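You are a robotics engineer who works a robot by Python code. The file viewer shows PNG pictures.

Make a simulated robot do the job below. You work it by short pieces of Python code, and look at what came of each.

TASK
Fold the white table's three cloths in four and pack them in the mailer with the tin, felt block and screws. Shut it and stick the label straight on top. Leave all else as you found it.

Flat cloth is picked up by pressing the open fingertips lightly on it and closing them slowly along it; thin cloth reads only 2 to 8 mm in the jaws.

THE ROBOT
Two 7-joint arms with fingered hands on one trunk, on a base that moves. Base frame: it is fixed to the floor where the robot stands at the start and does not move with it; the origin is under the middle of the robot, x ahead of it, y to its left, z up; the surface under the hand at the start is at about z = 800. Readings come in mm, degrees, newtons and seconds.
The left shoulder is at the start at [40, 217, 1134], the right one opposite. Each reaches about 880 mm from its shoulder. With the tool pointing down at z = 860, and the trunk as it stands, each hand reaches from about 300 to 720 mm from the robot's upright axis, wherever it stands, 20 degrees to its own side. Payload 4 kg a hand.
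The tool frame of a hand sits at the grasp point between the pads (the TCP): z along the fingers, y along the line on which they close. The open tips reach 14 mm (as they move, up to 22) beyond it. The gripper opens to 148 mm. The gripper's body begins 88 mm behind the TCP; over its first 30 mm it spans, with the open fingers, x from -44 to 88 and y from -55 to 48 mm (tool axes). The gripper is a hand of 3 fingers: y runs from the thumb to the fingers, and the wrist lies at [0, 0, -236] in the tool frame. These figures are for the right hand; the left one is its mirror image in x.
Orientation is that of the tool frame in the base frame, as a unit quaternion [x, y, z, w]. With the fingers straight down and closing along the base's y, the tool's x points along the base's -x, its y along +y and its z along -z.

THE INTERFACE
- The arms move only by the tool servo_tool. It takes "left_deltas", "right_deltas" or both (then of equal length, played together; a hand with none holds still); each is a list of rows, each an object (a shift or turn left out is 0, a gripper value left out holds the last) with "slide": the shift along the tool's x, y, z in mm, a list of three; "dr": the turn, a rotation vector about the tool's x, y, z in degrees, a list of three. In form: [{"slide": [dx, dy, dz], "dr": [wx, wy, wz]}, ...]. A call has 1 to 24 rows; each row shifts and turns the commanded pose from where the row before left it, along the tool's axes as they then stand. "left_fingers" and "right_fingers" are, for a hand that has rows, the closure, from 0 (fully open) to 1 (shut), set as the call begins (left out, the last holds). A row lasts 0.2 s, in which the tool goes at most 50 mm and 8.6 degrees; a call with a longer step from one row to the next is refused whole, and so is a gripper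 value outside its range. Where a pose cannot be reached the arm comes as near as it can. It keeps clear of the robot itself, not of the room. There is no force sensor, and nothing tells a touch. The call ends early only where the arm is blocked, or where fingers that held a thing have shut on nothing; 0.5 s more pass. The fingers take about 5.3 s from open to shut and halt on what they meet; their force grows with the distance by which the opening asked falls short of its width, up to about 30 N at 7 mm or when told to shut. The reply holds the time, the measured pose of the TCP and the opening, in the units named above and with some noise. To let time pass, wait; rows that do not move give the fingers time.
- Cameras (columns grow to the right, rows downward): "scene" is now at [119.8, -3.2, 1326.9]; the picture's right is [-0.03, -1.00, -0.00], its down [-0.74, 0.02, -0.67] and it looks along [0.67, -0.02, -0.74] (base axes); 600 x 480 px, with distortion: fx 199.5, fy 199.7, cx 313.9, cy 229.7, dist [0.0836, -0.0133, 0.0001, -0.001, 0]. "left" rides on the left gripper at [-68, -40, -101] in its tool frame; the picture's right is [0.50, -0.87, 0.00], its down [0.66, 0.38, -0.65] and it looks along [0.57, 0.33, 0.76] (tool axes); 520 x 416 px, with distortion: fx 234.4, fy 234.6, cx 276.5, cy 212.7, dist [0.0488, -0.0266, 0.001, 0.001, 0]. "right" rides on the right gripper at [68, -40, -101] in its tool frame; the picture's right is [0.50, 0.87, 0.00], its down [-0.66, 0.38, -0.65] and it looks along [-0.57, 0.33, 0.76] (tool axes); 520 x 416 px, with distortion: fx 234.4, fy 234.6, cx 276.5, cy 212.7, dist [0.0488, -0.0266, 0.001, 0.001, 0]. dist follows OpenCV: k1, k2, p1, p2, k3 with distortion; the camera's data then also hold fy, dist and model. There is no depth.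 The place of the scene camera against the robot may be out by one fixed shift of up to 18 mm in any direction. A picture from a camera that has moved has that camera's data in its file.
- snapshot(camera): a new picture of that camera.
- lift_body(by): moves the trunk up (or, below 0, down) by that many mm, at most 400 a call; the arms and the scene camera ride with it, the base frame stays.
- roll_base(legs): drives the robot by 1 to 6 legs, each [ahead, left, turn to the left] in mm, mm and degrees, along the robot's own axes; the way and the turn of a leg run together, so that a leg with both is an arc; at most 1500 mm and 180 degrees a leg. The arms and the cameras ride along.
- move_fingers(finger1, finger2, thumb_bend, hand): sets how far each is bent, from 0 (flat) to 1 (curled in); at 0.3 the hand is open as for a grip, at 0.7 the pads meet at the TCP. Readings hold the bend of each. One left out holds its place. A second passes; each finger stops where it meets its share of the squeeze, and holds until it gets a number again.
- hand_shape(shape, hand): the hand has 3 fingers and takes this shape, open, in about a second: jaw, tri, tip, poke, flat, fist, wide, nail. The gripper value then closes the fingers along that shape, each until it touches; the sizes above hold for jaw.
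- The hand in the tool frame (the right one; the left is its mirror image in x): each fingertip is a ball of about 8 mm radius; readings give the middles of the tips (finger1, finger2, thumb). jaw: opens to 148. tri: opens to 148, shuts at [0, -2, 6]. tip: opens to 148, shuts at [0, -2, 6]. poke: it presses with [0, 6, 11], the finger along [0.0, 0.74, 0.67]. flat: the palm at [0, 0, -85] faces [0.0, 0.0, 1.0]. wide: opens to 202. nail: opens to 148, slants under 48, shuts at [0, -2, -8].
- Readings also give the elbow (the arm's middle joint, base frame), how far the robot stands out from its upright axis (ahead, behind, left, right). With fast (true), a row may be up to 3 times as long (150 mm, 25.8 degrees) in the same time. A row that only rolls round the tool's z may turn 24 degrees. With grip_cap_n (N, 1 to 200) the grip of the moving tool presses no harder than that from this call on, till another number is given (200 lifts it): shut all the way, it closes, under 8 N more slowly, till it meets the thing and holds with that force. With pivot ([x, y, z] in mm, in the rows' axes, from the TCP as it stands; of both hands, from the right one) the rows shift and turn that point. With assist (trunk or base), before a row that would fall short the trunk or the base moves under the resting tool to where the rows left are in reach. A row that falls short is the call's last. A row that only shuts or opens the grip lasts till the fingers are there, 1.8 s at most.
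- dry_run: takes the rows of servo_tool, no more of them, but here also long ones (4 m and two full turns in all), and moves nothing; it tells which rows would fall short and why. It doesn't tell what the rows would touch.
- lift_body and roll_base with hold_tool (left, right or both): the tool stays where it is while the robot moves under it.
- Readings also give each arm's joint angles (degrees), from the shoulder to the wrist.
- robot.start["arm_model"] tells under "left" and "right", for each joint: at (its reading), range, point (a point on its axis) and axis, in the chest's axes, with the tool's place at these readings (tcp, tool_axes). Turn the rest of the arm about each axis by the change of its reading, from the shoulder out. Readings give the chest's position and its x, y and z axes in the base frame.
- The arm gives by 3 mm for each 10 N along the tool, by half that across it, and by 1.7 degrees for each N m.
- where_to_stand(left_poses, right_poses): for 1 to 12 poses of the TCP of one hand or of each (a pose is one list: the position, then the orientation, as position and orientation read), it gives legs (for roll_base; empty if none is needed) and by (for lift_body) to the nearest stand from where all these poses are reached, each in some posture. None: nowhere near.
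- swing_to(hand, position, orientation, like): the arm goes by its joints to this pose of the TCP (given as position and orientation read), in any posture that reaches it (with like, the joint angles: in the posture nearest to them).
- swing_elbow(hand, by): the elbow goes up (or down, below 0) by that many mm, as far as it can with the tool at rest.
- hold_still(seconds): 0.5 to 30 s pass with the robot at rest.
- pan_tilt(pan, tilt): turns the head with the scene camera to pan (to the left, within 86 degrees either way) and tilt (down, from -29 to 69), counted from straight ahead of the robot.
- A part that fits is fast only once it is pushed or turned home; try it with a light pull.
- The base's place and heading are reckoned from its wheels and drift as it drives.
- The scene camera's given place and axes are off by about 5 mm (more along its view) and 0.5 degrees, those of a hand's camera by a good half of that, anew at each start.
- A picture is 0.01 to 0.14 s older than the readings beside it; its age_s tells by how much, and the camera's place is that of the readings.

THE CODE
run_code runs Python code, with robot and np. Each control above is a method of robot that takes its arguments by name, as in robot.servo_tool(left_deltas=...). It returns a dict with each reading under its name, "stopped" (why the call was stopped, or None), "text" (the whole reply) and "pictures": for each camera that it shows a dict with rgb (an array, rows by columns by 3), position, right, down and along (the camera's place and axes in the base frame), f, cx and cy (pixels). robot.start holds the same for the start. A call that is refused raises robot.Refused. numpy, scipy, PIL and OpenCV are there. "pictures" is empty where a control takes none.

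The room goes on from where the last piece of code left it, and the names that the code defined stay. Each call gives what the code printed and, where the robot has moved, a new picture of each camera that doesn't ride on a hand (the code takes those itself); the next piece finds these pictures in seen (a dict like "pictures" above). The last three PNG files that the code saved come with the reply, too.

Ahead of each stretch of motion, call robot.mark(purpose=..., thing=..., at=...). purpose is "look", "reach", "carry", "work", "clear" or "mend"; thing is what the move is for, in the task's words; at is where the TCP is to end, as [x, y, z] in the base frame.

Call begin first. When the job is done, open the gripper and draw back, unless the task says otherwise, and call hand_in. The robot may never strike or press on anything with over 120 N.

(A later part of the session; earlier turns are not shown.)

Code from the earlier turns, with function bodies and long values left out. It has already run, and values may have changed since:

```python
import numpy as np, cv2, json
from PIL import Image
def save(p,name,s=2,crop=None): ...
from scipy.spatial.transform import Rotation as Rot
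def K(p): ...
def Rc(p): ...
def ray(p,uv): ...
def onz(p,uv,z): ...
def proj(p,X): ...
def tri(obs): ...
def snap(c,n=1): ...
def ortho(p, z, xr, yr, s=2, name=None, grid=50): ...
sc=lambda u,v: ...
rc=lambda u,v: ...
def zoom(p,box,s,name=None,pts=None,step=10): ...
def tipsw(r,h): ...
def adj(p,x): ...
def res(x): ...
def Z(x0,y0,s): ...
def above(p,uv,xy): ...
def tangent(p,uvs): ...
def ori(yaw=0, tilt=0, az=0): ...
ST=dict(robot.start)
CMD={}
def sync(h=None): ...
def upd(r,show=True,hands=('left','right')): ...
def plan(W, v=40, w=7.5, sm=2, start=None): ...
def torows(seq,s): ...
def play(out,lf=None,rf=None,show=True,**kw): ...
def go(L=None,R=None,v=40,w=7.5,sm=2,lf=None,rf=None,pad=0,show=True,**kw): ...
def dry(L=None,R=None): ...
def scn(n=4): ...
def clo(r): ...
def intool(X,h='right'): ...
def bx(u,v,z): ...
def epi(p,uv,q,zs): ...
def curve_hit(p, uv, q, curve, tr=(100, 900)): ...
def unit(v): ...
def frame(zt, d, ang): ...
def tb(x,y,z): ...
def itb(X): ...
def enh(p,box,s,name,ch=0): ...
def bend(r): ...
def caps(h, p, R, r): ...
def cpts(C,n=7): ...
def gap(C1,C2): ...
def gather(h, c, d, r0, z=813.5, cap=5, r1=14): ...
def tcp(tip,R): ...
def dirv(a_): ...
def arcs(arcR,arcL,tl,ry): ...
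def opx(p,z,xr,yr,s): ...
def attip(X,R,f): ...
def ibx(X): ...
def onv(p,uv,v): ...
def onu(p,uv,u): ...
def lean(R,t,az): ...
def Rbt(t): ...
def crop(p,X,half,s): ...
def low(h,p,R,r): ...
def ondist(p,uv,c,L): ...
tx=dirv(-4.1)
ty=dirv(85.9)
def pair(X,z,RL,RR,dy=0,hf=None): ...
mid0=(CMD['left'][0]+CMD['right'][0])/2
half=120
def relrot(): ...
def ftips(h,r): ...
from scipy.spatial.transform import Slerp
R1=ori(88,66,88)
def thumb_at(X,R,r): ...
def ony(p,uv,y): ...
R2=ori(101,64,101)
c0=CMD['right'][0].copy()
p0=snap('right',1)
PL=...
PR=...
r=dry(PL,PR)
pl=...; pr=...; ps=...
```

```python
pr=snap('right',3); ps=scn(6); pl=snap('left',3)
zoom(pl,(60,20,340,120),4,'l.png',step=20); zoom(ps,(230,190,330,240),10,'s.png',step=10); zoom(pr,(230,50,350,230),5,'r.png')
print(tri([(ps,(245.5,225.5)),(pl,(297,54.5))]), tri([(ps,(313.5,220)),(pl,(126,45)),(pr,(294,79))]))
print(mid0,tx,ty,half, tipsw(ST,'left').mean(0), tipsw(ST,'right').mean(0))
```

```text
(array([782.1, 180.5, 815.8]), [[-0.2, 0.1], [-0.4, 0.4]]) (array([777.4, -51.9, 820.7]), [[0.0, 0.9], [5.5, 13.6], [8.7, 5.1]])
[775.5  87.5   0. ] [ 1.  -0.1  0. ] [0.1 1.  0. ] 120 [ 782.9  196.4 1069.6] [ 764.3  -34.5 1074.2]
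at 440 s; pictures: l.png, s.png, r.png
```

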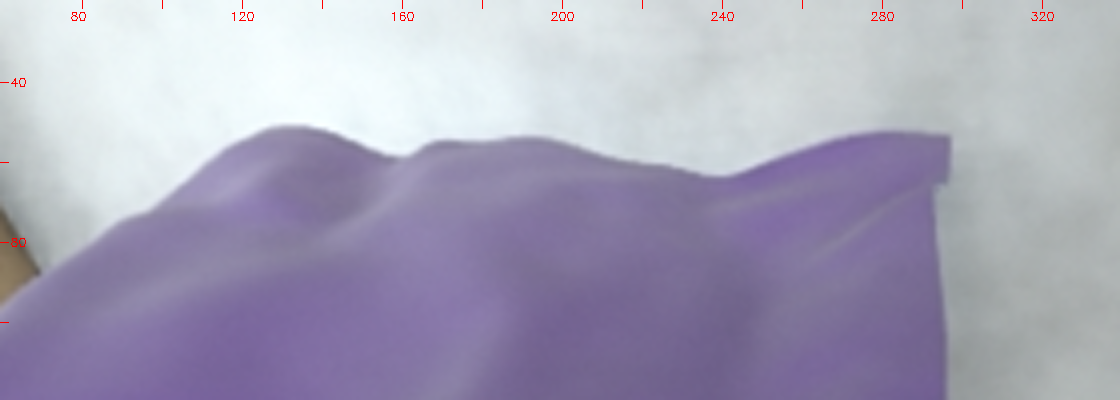

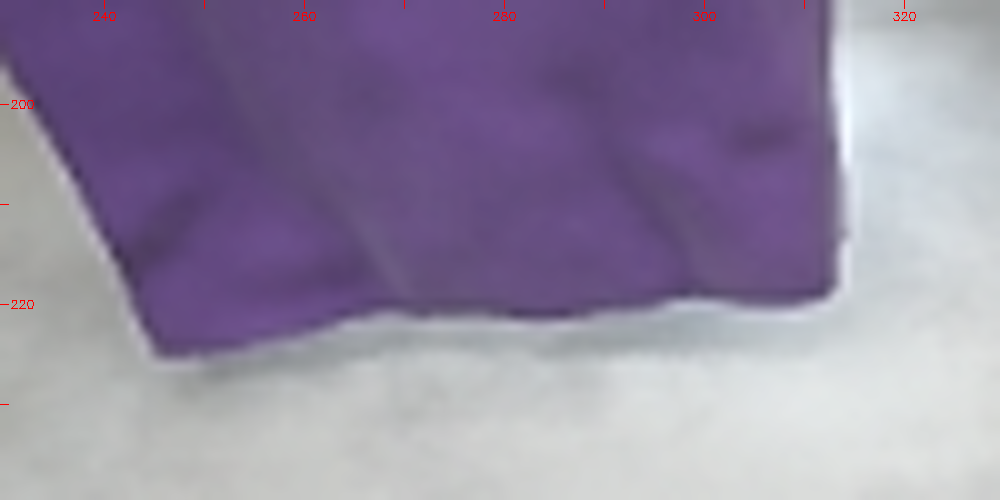

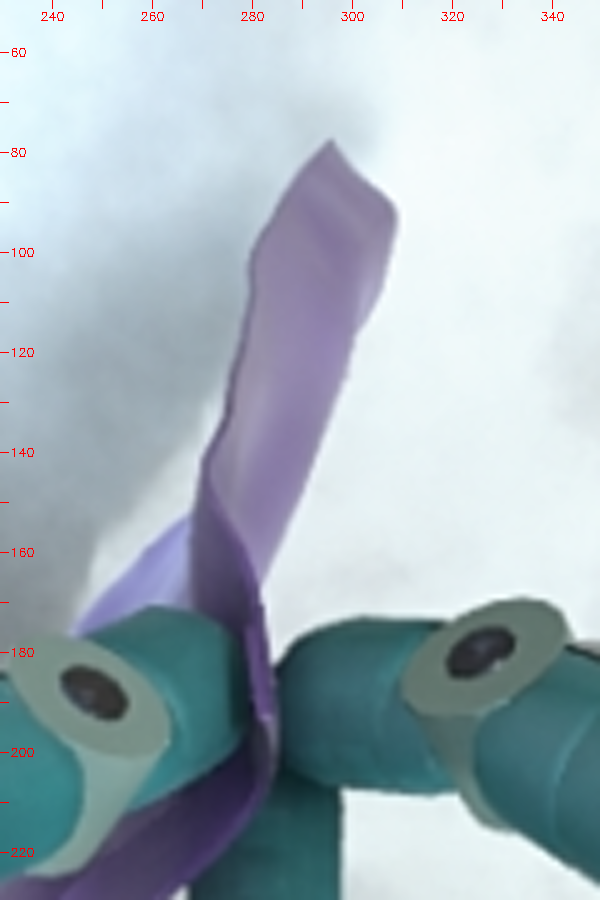

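```python
mid0=(CMD['left'][0]+CMD['right'][0])/2*[1,1,0]; half=115.0
print(mid0, pair(775,1075,None,None))
RL0,RR0=CMD['left'][1],CMD['right'][1]; RL1=ori(206,2,0); RR1=ori(87,2,0)
sL=Slerp([0,1],Rot.concatenate([RL0,RL1])); sR=Slerp([0,1],Rot.concatenate([RR0,RR1]))
PL=[];PR=[]
for s,(X,z) in zip([0.1,0.3,0.5,0.8,1],[(764,1061),(734,1040),(688,999),(620,933),(566,883)]):
    a,b=pair(X,z,sL(s),sR(s)); PL.append((a[0]+[0,0,2],a[1])); PR.append((b[0]+[0,0,-1],b[1]))
r=dry(PL,PR); print(r['text'][:100])
if 'fall short' not in r['text']:
    robot.mark(purpose='work',thing='purple cloth',at=PR[-1][0].round().tolist())
    go(L=PL,R=PR,v=[10,14,18,18,15],pad=1); print(ST['left_fingertips'],ST['right_fingertips'])
    pr=snap('right',2); ps=scn(8); pl=snap('left',3)
    ortho(ps,802,(520,860),(-110,270),3,'o.png',grid=20); zoom(ps,(170,190,360,310),5,'s.png',step=10); zoom(pl,(0,0,520,416),2,'l.png',step=20)
```

```text
[774.  82.   0.] ((array([ 782.2,  196.7, 1075. ]), None), (array([ 765.8,  -32.7, 1075. ]), None))
every row is in reach
left fingertips at the last pose, as now bent (base frame): [[569.0, 207.0, 876.0], [583.0, 209.0, 877.0], [570.0, 217.0, 876.0]]
right fingertips at the last pose, as now bent (base frame): [[550.0, -25.0, 880.0], [552.0, -12.0, 881.0], [565.0, -19.0, 880.0]]
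every row is in reach
left fingertips at the last pose, as now bent (base frame): [[569.0, 207.0, 87
t=445.0 left p=[571.7, 211.8, 883.1] err=[-2.1  0.2 -1.9] ang=0.4 w=0.0 bend=[0.7, 0.67, 0.7] q=[75.2, 55.9, -75.4, 132.9, -137.0, 119.1, 155.0] el=[479.0, 478.0, 1088.0]
t=445.0 right p=[555.8, -18.3, 884.8] err=[-1.5 -0.5  2.8] ang=0.6 w=9.4 bend=[0.7, 0.71, 0.68] q=[123.8, -2.0, -131.2, 117.6, -85.9, 47.8, 86.4] el=[523.0, -211.0, 1326.0]
[[-5.7, 2.7, 7.3], [9.1, 7.1, 7.6], [0.8, -5.3, 7.3]] [[7.3, 5.4, 5.1], [-6.3, 5.1, 2.5], [-0.3, -10.3, 4.0]]
at 445 s; pictures: scene, o.png, s.png, l.png
```

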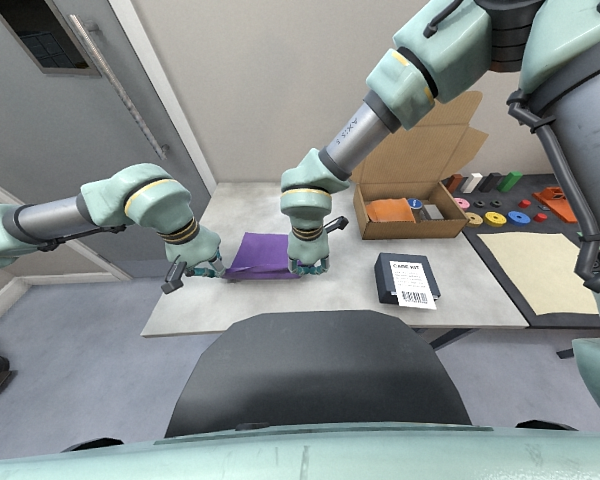

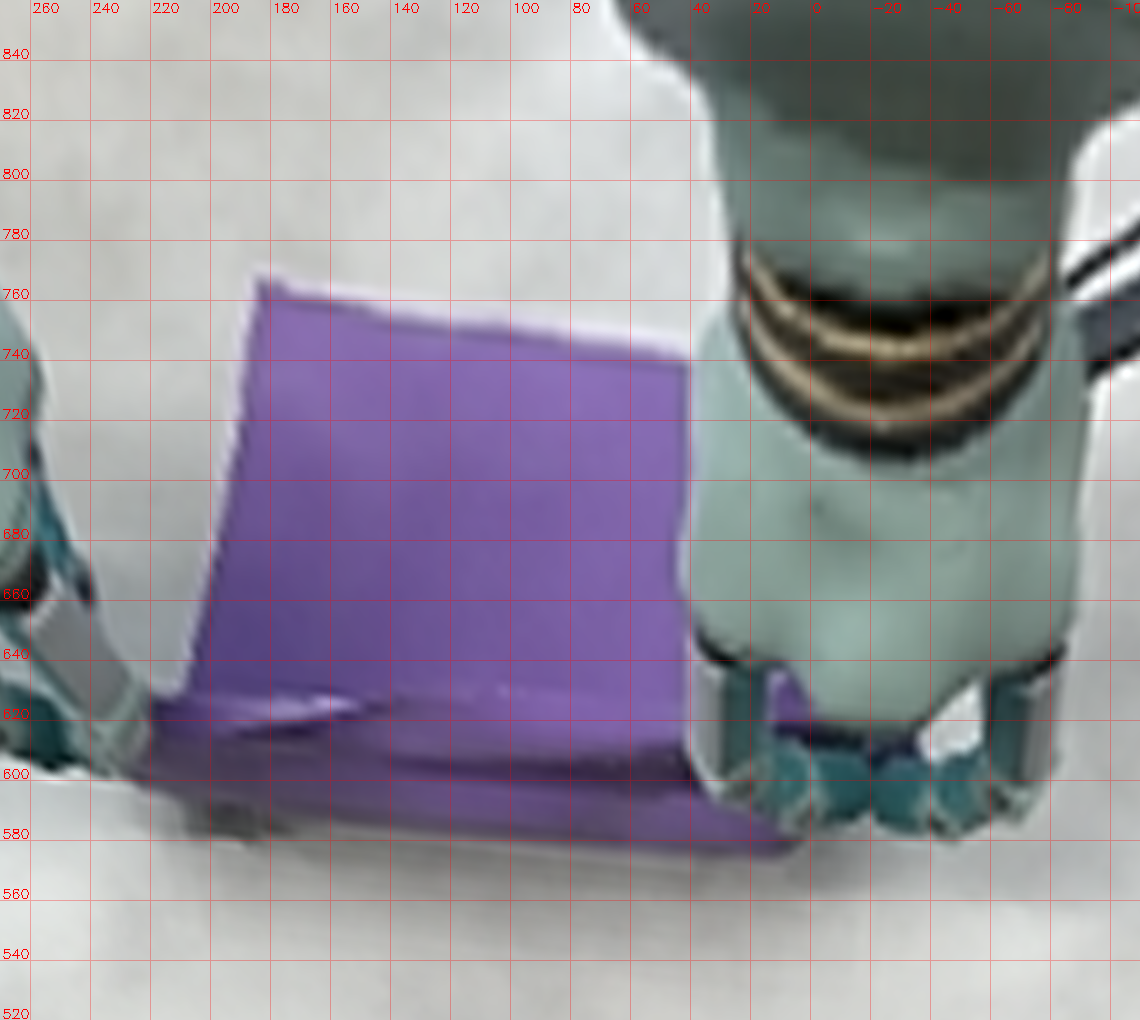

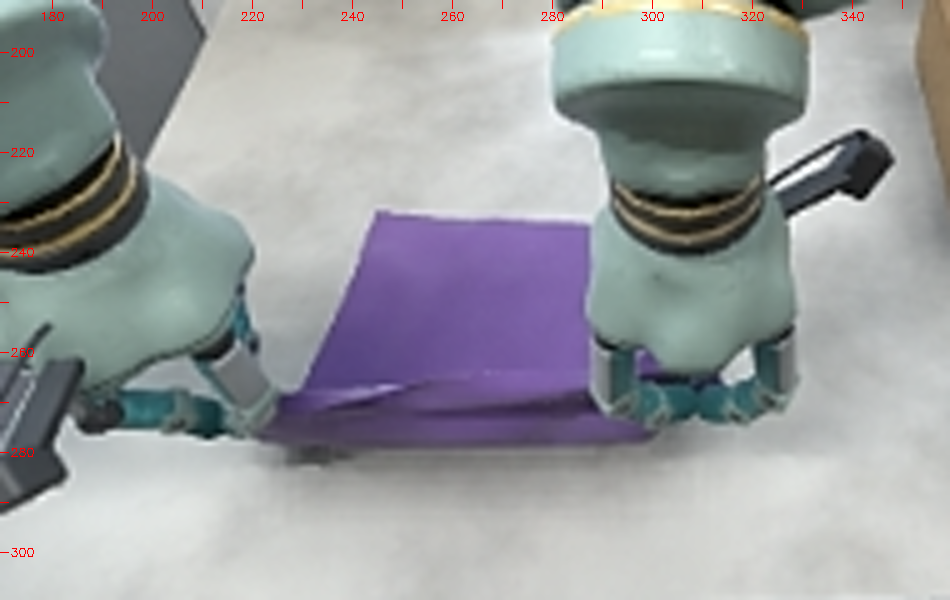

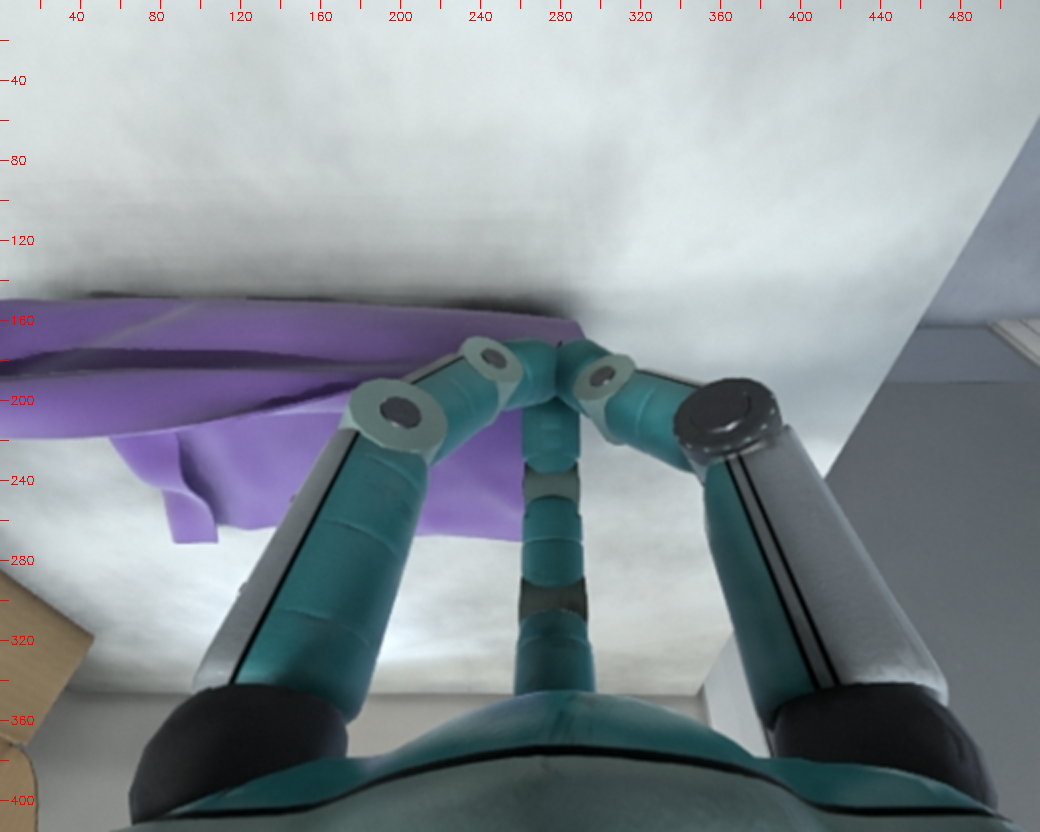

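```python
pr=snap('right',4); pl=snap('left',6)
zoom(pl,(20,190,200,300),6,'l.png',step=10); zoom(pr,(0,0,520,416),2,'r.png',step=20); ortho(pl,803,(560,820),(-110,230),3,'o.png',grid=20)
```

```text
at 445 s; pictures: l.png, r.png, o.png
```

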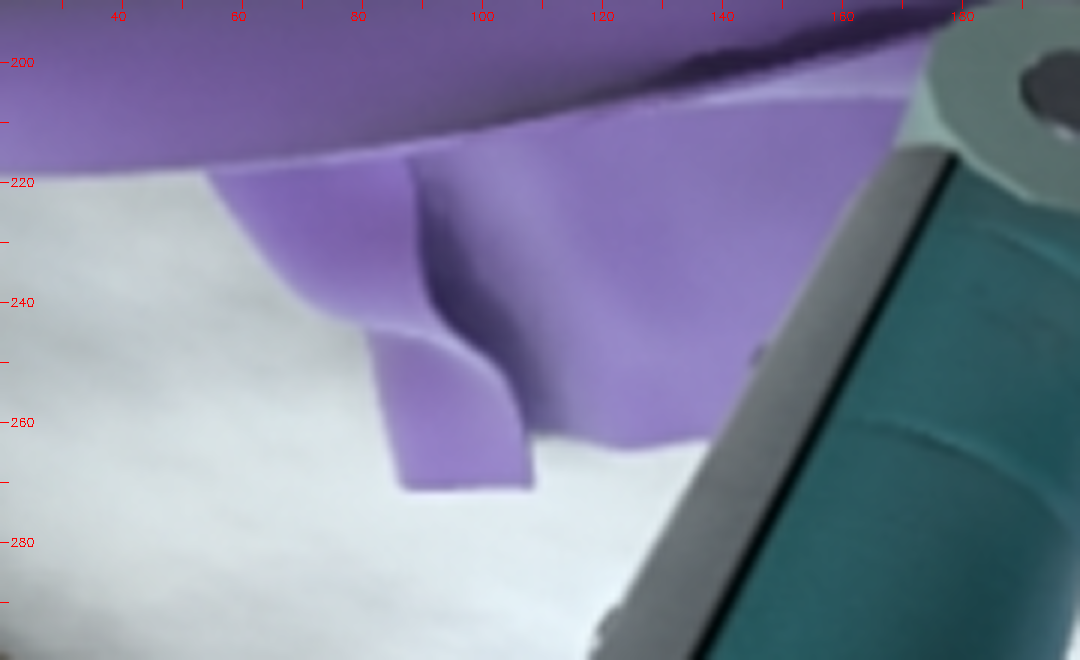

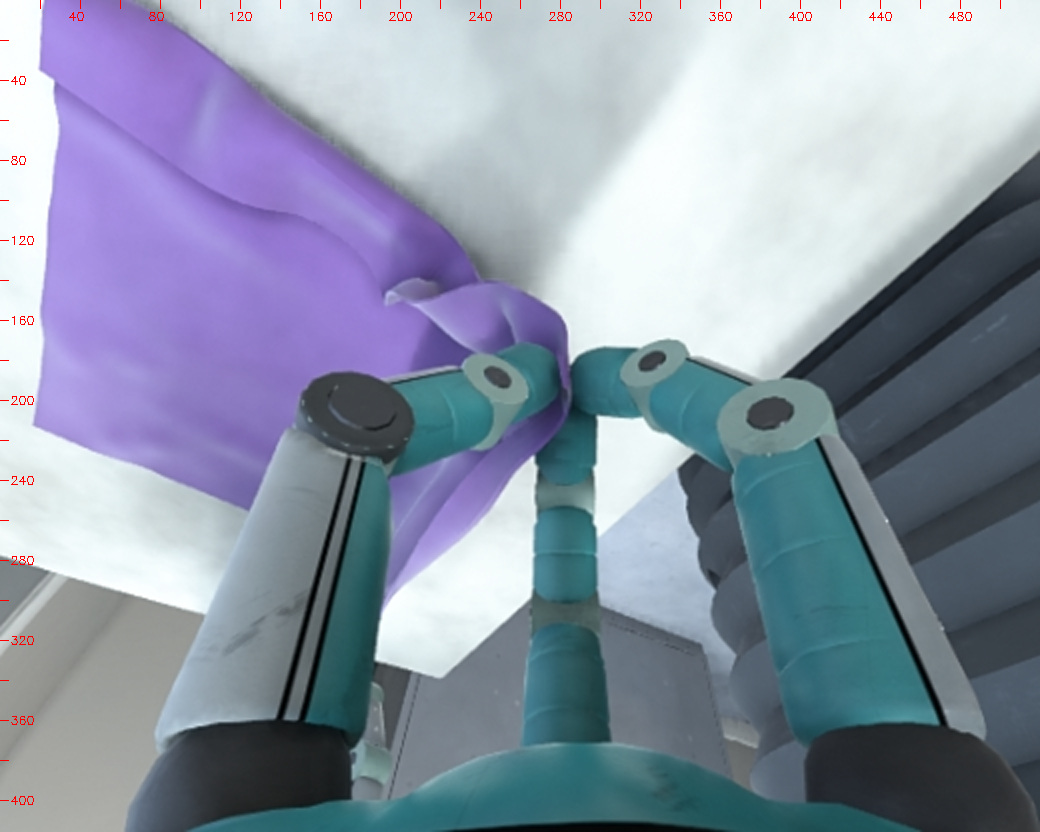

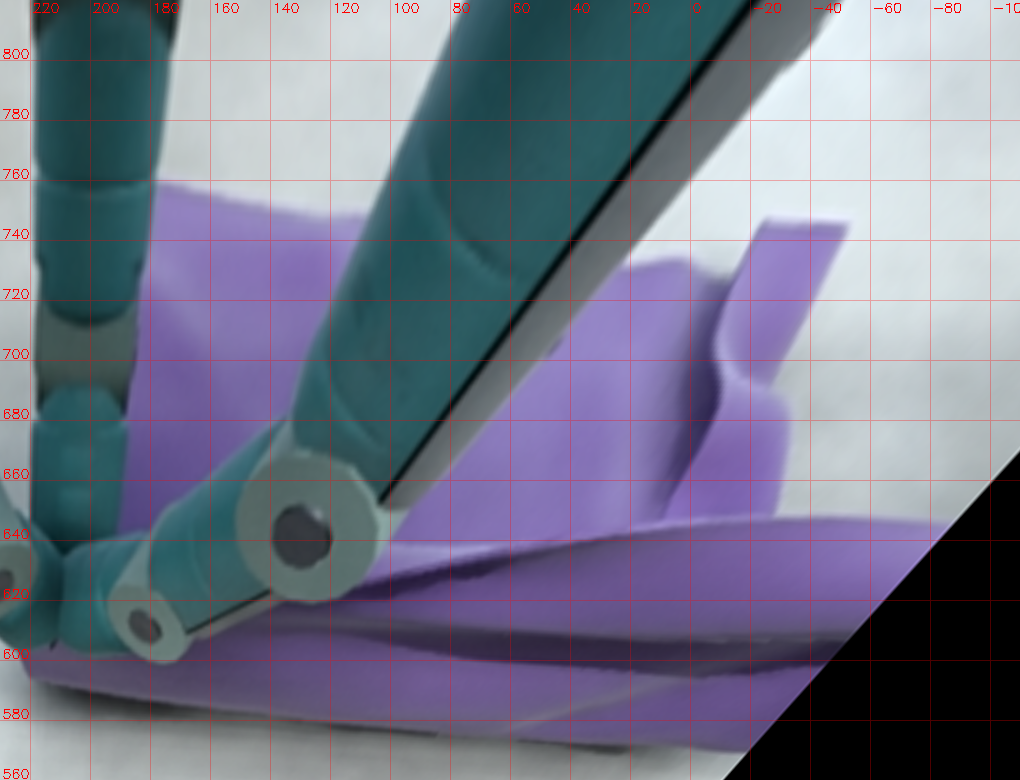

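```python
half=113.5
RR2=lean(ori(56,8,0),19,-94); RL2=lean(ori(208,6,0),4,86)
sL=Slerp([0,1],Rot.concatenate([CMD['left'][1],RL2])); sR=Slerp([0,1],Rot.concatenate([CMD['right'][1],RR2]))
PL=[];PR=[]
for s,(X,z) in zip([0.3,0.65,0.9,1],[(625,945),(692,1012),(740,1055),(766,1080)]):
    a,b=pair(X,z,sL(s),sR(s)); PL.append((a[0]+[0,0,2],a[1])); PR.append((b[0]+[0,0,-2],b[1]))
r=dry(PL,PR); print(r['text'][:400])
if 'fall short' not in r['text']:
    robot.mark(purpose='mend',thing='purple cloth',at=PR[-1][0].round().tolist())
    go(L=PL,R=PR,v=[20,22,18,12],pad=3); print(ST['left_fingertips'],ST['right_fingertips'])
    pr=snap('right',2); ps=scn(6); pl=snap('left',2)
    zoom(pr,(0,0,520,416),2,'r.png',step=20); zoom(ps,(170,100,360,270),5,'s.png',step=10); zoom(pl,(0,0,520,416),2,'l.png',step=20)
```

```text
every row is in reach
left fingertips at the last pose, as now bent (base frame): [[769.0, 192.0, 1073.0], [783.0, 195.0, 1075.0], [769.0, 202.0, 1074.0]]
right fingertips at the last pose, as now bent (base frame): [[747.0, -35.0, 1077.0], [754.0, -25.0, 1076.0], [763.0, -37.0, 1080.0]]
every row is in reach
left fingertips at the last pose, as now bent (base frame): [[769.0, 192.0, 1073.0], [783.0, 195.0, 1075.0], [769.0, 202.0, 1074.0]]
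right fingertips at the last pose, as now bent (base frame): [[747.0, -35.0, 1077.0], [754.0, -25.0, 1076.0], [763.0, -37.0, 1080.0]]
t=450.1 left p=[771.6, 196.7, 1080.6] err=[-1.5  0.8 -1.4] ang=0.2 w=0.0 bend=[0.7, 0.67, 0.7] q=[107.7, 34.6, -86.4, 80.4, -134.0, 132.1, 119.3] el=[551.0, 369.0, 1237.0]
t=450.1 right p=[755.4, -31.5, 1081.1] err=[-1.5 -0.9  3.1] ang=0.2 w=9.4 bend=[0.7, 0.71, 0.68] q=[123.8, -11.5, -124.5, 53.9, -93.2, 111.3, 44.6] el=[517.0, -148.0, 1320.0]
[[-5.7, 2.7, 7.3], [9.1, 7.1, 7.6], [0.8, -5.3, 7.3]] [[7.3, 5.4, 5.1], [-6.3, 5.1, 2.5], [-0.3, -10.3, 4.0]]
at 450 s; pictures: scene, r.png, s.png, l.png
```

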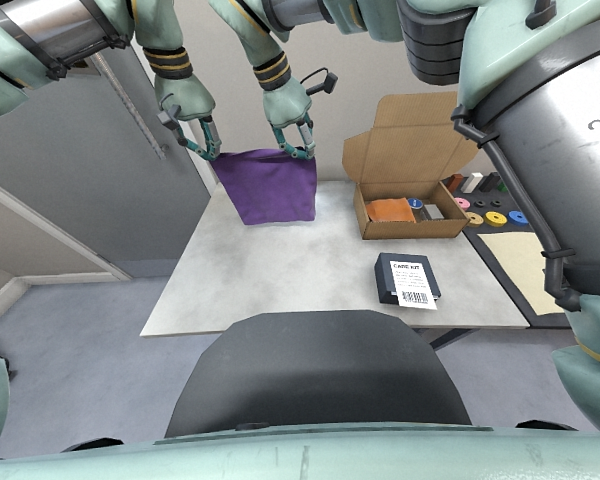

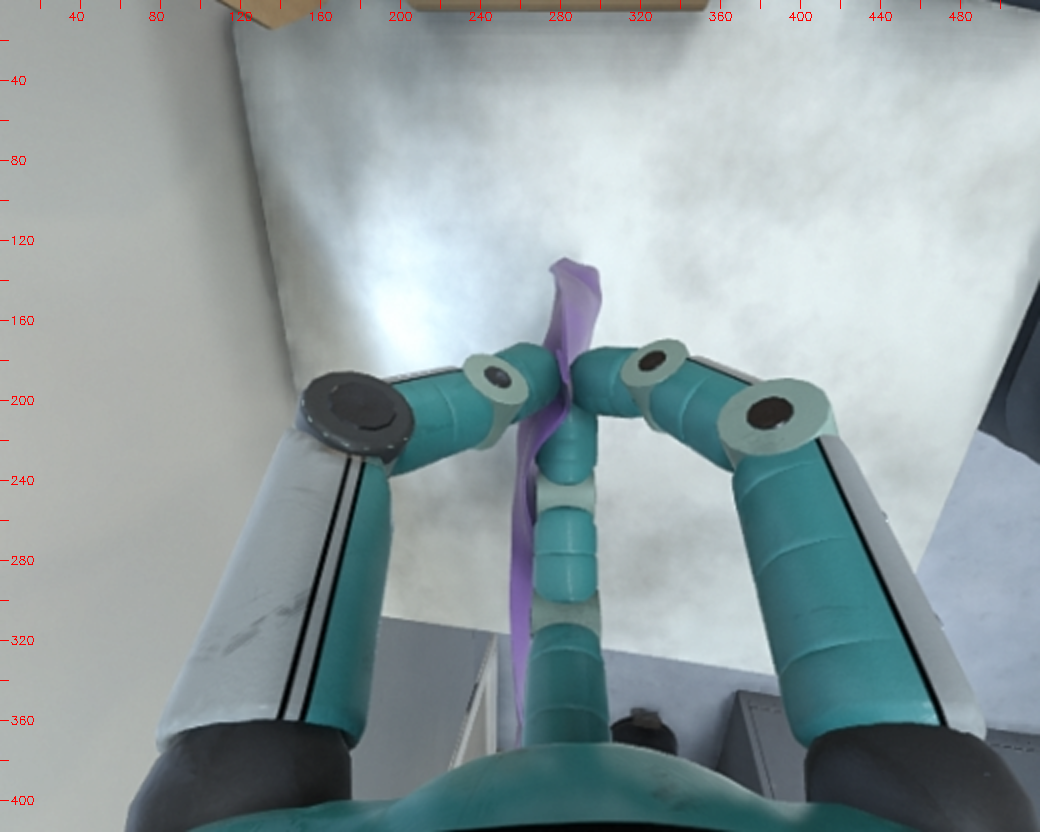

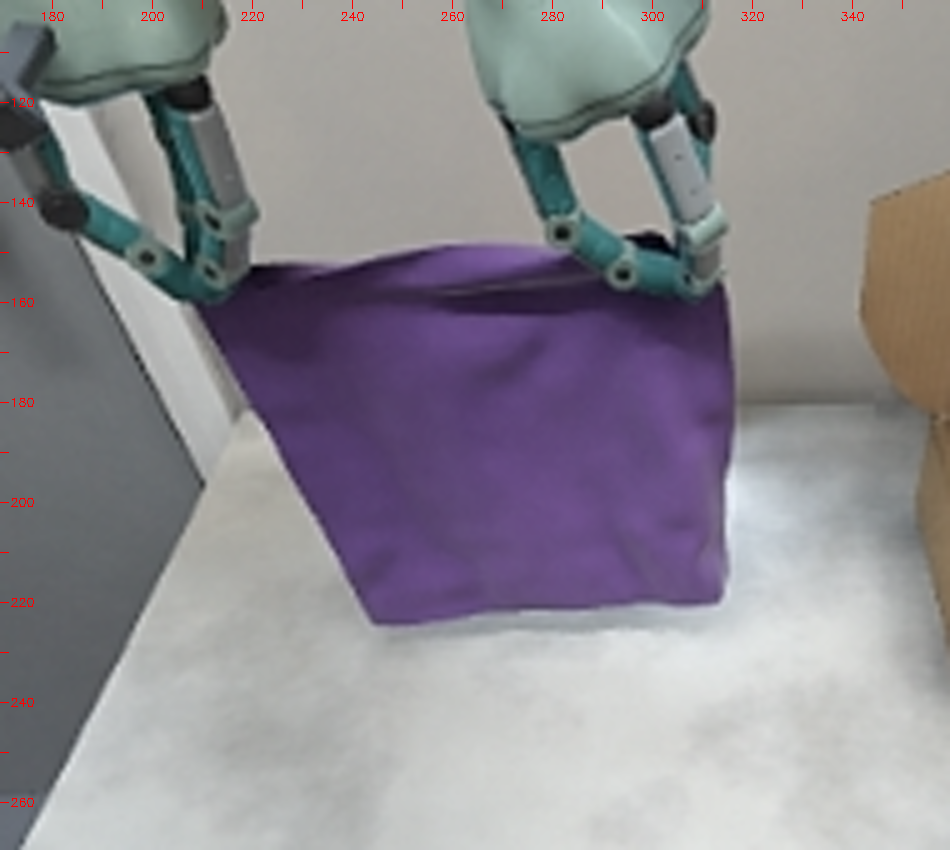

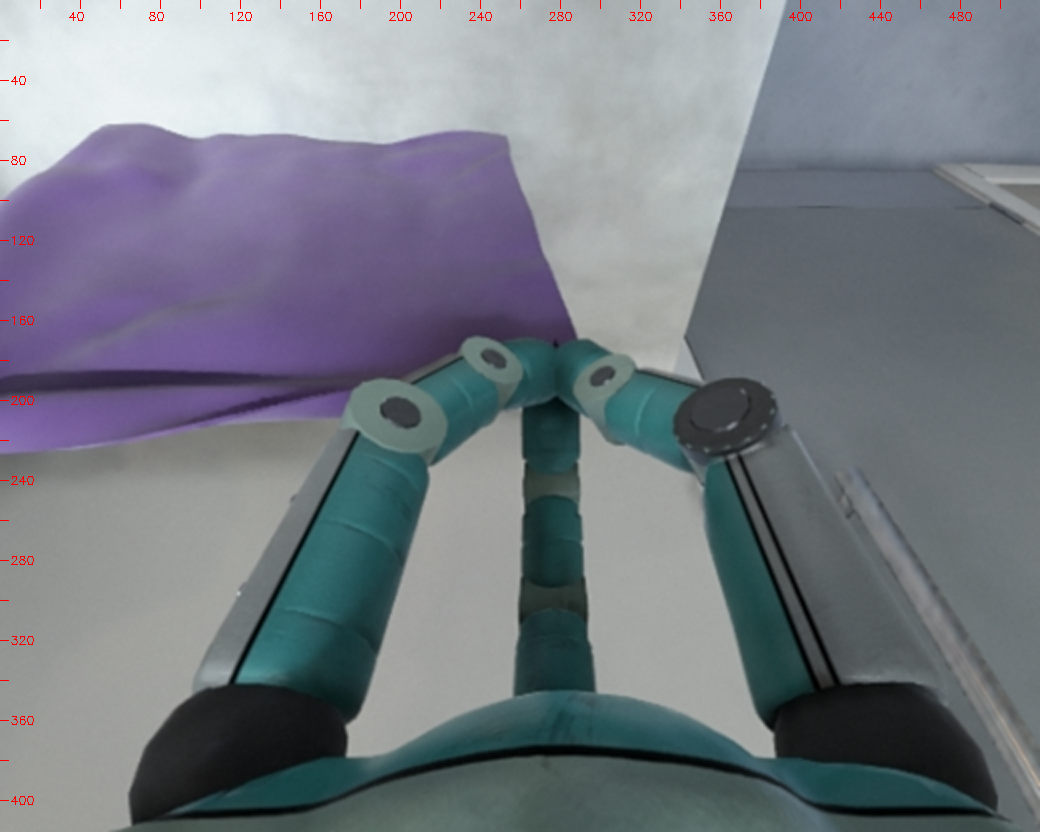

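```python
pr=snap('right',6); ps=scn(10); pl=snap('left',4)
zoom(pr,(250,110,330,200),10,'r.png',step=10); zoom(ps,(280,160,330,230),13,'s.png',step=5); zoom(pl,(0,40,140,140),7,'l.png',step=10)
for uv in [(274.5,134),(282,129),(299,134),(300,146)]:
    print(uv,[onz(pr,[uv],z)[0].round() for z in (822,850,880)])
print(pr['position'])
```

```text
(274.5, 134) [array([793., -50., 822.]), array([788., -52., 850.]), array([784., -54., 880.])]
(282, 129) [array([781., -57., 822.]), array([778., -59., 850.]), array([774., -60., 880.])]
(299, 134) [array([755., -50., 822.]), array([754., -52., 850.]), array([752., -54., 880.])]
(300, 146) [array([753., -32., 822.]), array([752., -35., 850.]), array([751., -39., 880.])]
[ 737.7  -74.1 1200.2]
at 450 s; pictures: r.png, s.png, l.png
```

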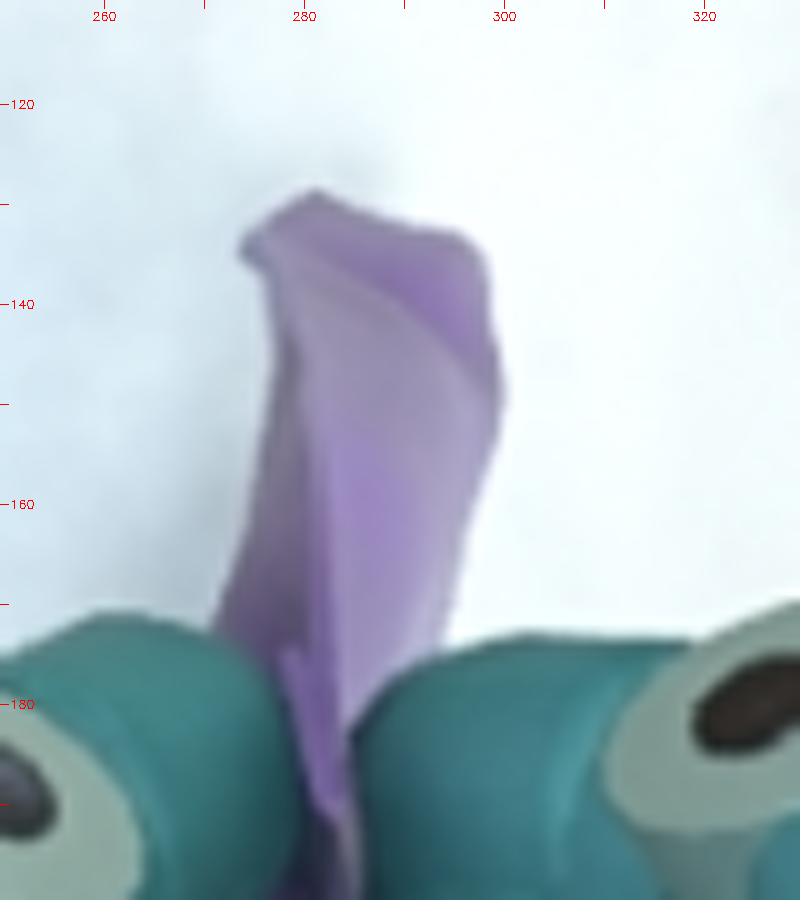

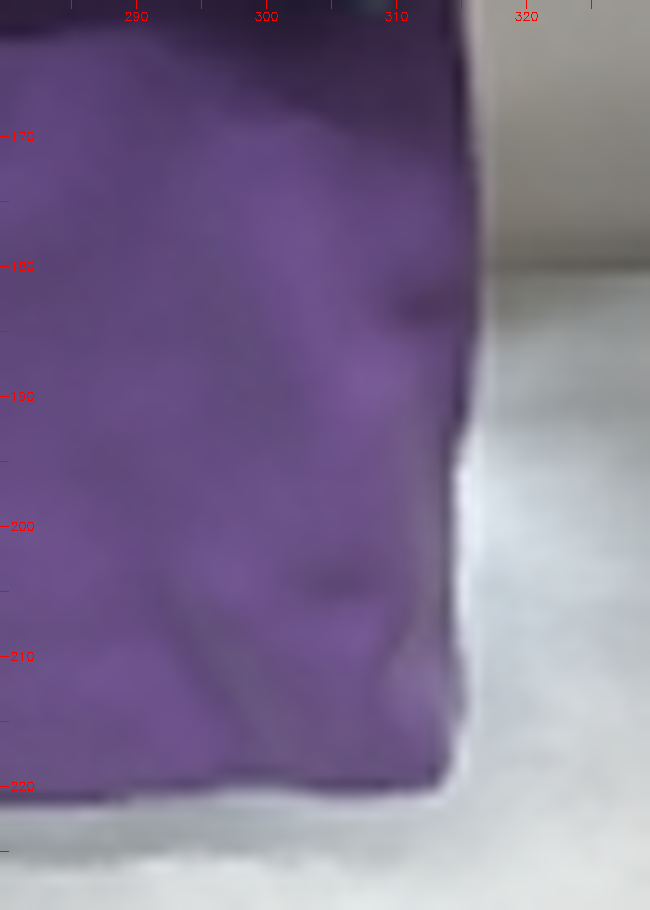

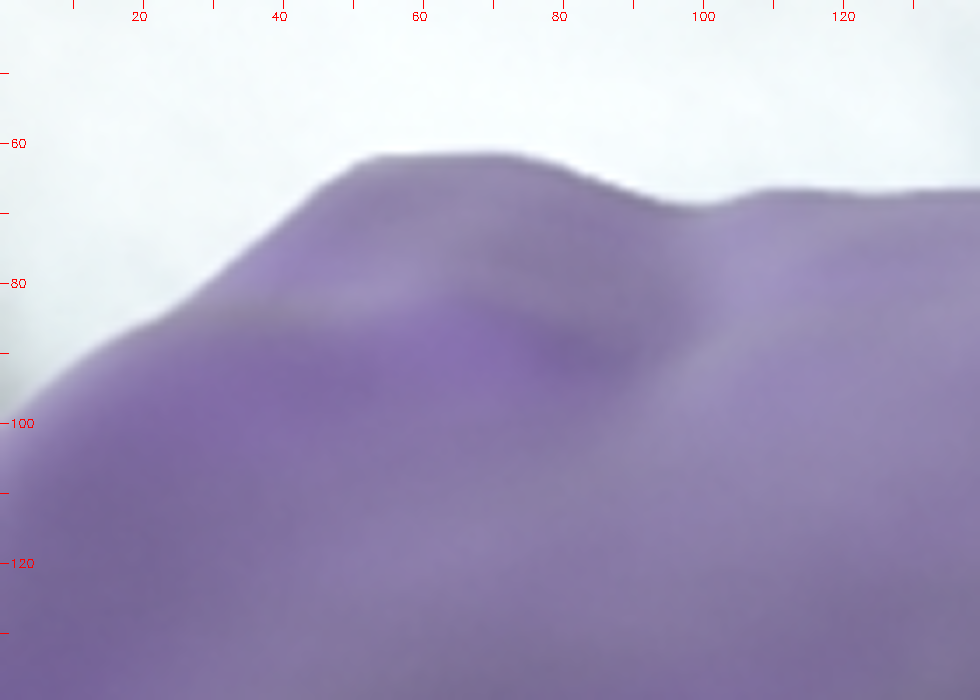

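```python
RLa=lean(ori(208,2,0),2,86); RRa=lean(ori(58,2,0),14,-94)
PL=[];PR=[]
sL=Slerp([0,1],Rot.concatenate([CMD['left'][1],RLa])); sR=Slerp([0,1],Rot.concatenate([CMD['right'][1],RRa]))
for s,(X,z,dy) in zip([0.4,0.8,1,1],[(690,1081,-20),(610,1080,-42),(566,1077,-53),(556,1070,-55)]):
    a,b=pair(X,z,sL(s),sR(s),dy); PL.append((a[0]+[0,0,2],a[1])); PR.append((b[0]+[0,0,-3],b[1]))
RLb=ori(206,8,0); RRb=lean(ori(66,12,0),6,-94)
sL=Slerp([0,1],Rot.concatenate([RLa,RLb])); sR=Slerp([0,1],Rot.concatenate([RRa,RRb]))
QL=[];QR=[]
for s,(X,z,dy) in zip([0.05,0.2,0.4,0.7,0.9,1],[(568,1057,-47),(600,1038,-28),(650,1000,-3),(720,942,24),(778,897,40),(808,882,43)]):
    a,b=pair(X,z,sL(s),sR(s),dy); QL.append((a[0]+[0,0,2],a[1])); QR.append((b[0]+[0,0,-2],b[1]))
r=dry(PL+QL,PR+QR); print(r['text'][:300])
if 'fall short' not in r['text']:
    robot.mark(purpose='work',thing='purple cloth',at=QR[-1][0].round().tolist())
    go(L=PL,R=PR,v=[20,20,12,6],pad=1)
    p0=snap('right',1)
    go(L=QL[:3],R=QR[:3],v=[8,12,16]); 
    pr=snap('right',2); ps=scn(6); pl=snap('left',2)
    Image.fromarray(np.hstack([zoom(p,(180,40,440,300),2,step=20) for p in (p0,pr)])).save('r.png'); zoom(ps,(150,130,380,310),4,'s.png',step=10); zoom(pl,(0,0,520,416),2,'l.png',step=20)
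```

```text
every row is in reach
left fingertips at the last pose, as now bent (base frame): [[814.0, 231.0, 875.0], [828.0, 234.0, 877.0], [815.0, 242.0, 875.0]]
right fingertips at the last pose, as now bent (base frame): [[794.0, 5.0, 878.0], [799.0, 16.0, 879.0], [810.0, 5.0, 882.0]]
every row is in reach
left fingertips at the last pose, as now bent (base frame): [[814.0, 231.0, 875.0], [828.0, 234.0, 877.0], [815.0, 242.0, 875.0]]
right fingertips at the last pose, as now bent (base frame): [[794.0, 5.0, 878.0], [799.0, 16.0, 879.0], [810.0, 5.0, 882.0]]
t=453.8 left p=[557.7, 156.2, 1070.6] err=[-2.   0.2 -1.4] ang=0.4 w=0.0 bend=[0.7, 0.67, 0.7] q=[101.2, 41.4, -67.0, 125.7, -123.3, 143.6, 155.1] el=[536.0, 408.0, 1207.0]
t=453.8 right p=[541.5, -71.8, 1069.4] err=[-2.  -1.4  2.4] ang=0.4 w=9.4 bend=[0.7, 0.71, 0.68] q=[132.2, 10.3, -106.8, 111.8, -86.5, 101.1, 85.4] el=[481.0, -281.0, 1377.0]
t=456.9 left p=[655.4, 201.5, 1000.3] err=[-1.8  0.3 -1.7] ang=0.4 w=0.0 bend=[0.7, 0.67, 0.7] q=[94.3, 48.0, -76.2, 114.1, -132.6, 130.8, 140.3] el=[519.0, 440.0, 1165.0]
t=456.9 right p=[638.9, -26.5, 1000.7] err=[-2.1 -1.2  2.7] ang=0.1 w=9.4 bend=[0.7, 0.71, 0.68] q=[121.6, 2.5, -112.9, 95.9, -94.6, 93.6, 79.7] el=[526.0, -235.0, 1320.0]
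at 457 s; pictures: scene, r.png, s.png, l.png
```

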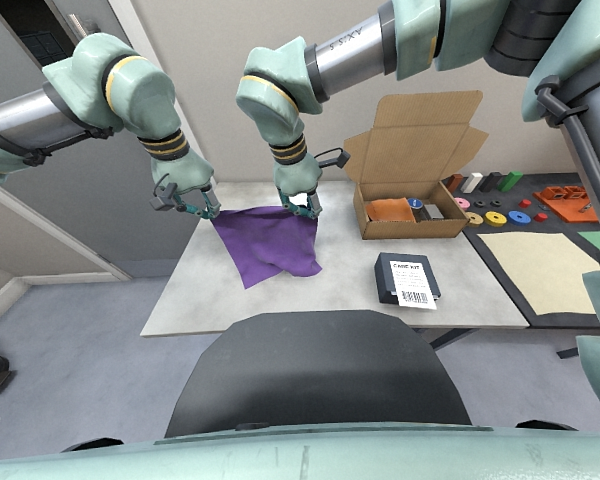

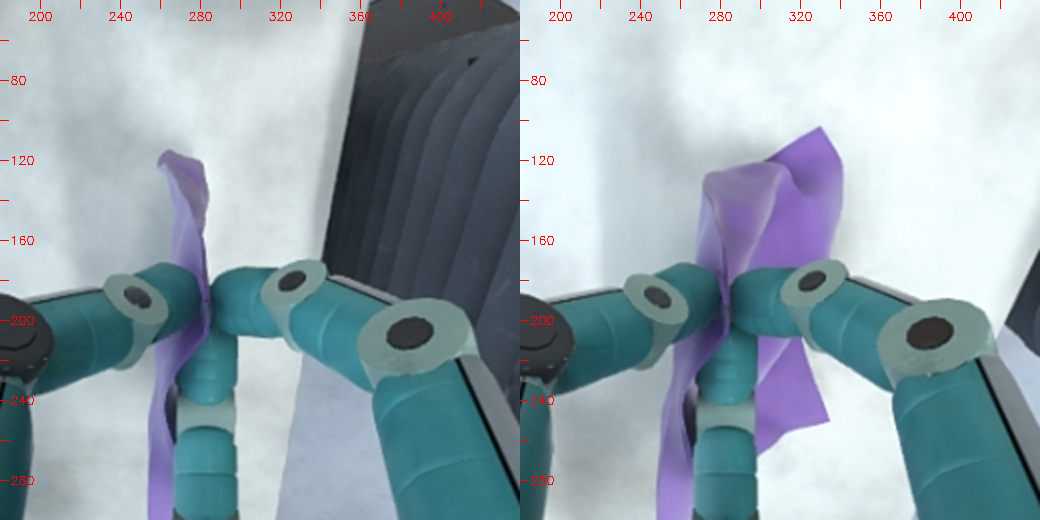

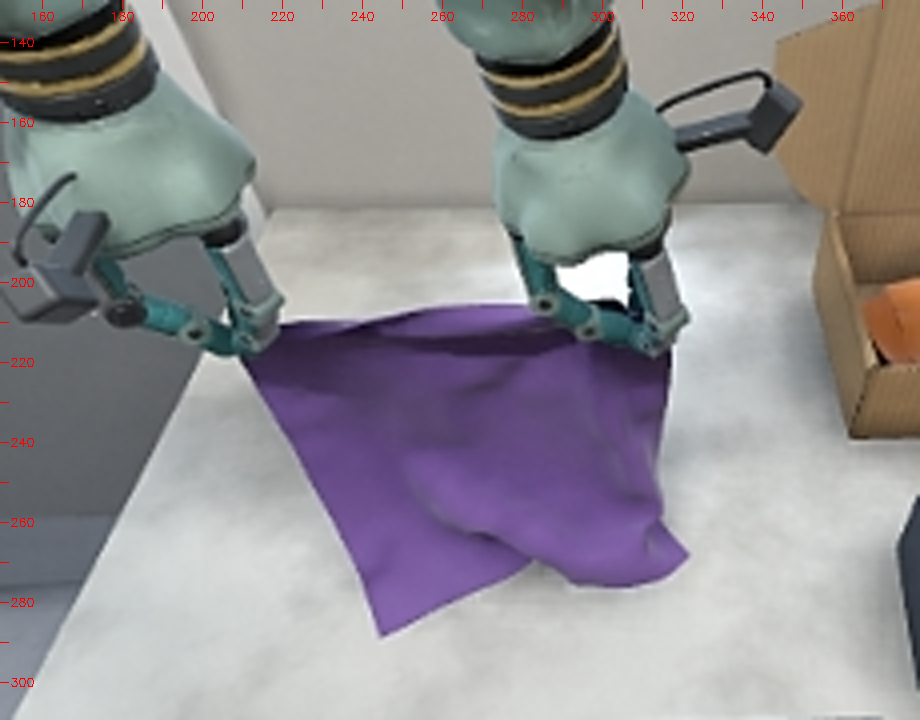

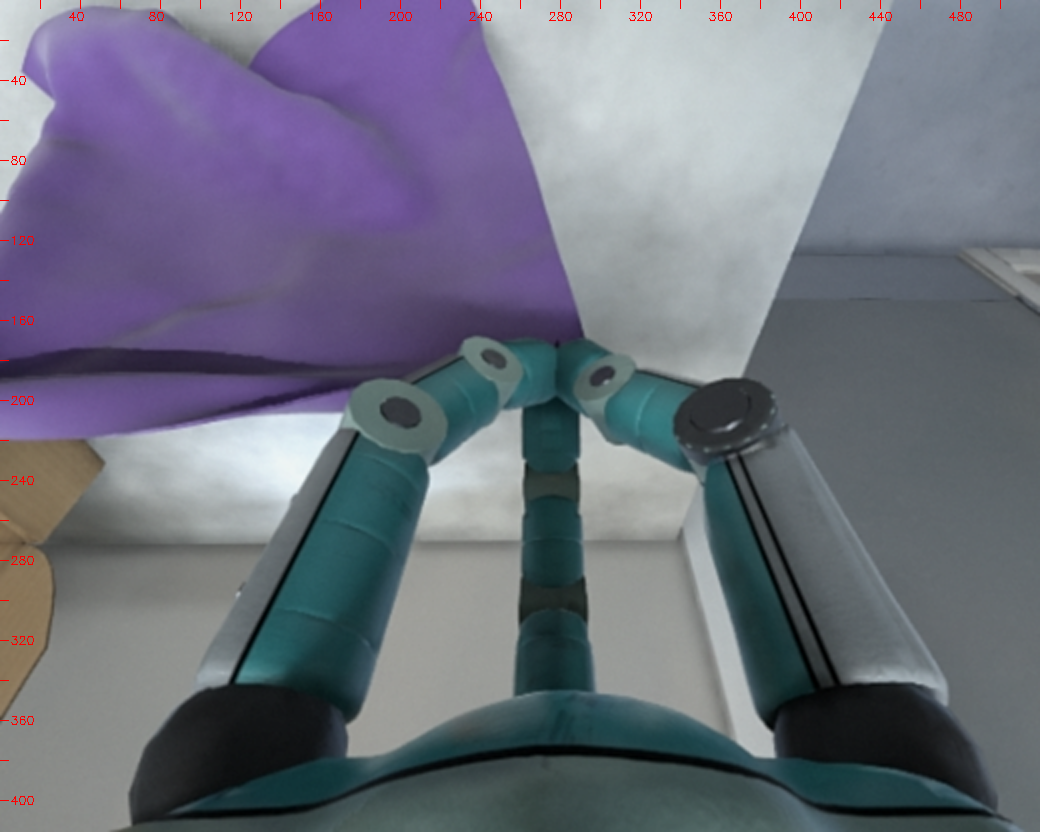

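```python
QL=[];QR=[]
for s,(X,z,dy) in zip([0.55,0.75,0.9,1],[(700,975,12),(750,935,24),(790,900,30),(818,882,32)]):
    a,b=pair(X,z,sL(s),sR(s),dy); QL.append((a[0]+[0,0,2],a[1])); QR.append((b[0]+[0,0,-2],b[1]))
r=dry(QL,QR); print(r['text'][:100])
if 'fall short' not in r['text']:
    go(L=QL,R=QR,v=[16,16,14,12]); print(ST['left_fingertips'],ST['right_fingertips'])
    pr=snap('right',2); ps=scn(8); pl=snap('left',2)
    ortho(ps,802,(540,880),(-100,290),3,'o.png',grid=20); zoom(pr,(0,0,520,416),2,'r.png',step=20); zoom(pl,(0,0,520,416),2,'l.png',step=20)
```

```text
every row is in reach
left fingertips at the last pose, as now bent (base frame): [[823.0, 220.0, 875.0], [837.0, 222.0, 877.0], [824.0, 230.0, 875.0]]
right fingertips at the last pose, as now bent (base frame): [[803.0, -7.0, 878.0], [809.0, 4.0, 879.0], [819.0, -7.0, 882.0]]
every row is in reach
left fingertips at the last pose, as now bent (base frame): [[823.0, 220.0, 87
t=461.2 left p=[824.8, 223.9, 882.3] err=[-2.5 -0.2 -1.7] ang=0.4 w=0.0 bend=[0.7, 0.67, 0.7] q=[81.9, 37.1, -78.3, 75.3, -137.7, 107.3, 123.1] el=[557.0, 383.0, 1101.0]
t=461.2 right p=[809.6, -3.1, 883.3] err=[-1.5 -0.7  3.3] ang=0.2 w=9.4 bend=[0.7, 0.71, 0.68] q=[100.7, -7.8, -119.7, 54.8, -99.7, 82.2, 55.9] el=[567.0, -174.0, 1190.0]
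[[-5.7, 2.7, 7.3], [9.1, 7.1, 7.6], [0.8, -5.3, 7.3]] [[7.3, 5.4, 5.1], [-6.3, 5.1, 2.5], [-0.3, -10.3, 4.0]]
at 461 s; pictures: scene, o.png, r.png, l.png
```

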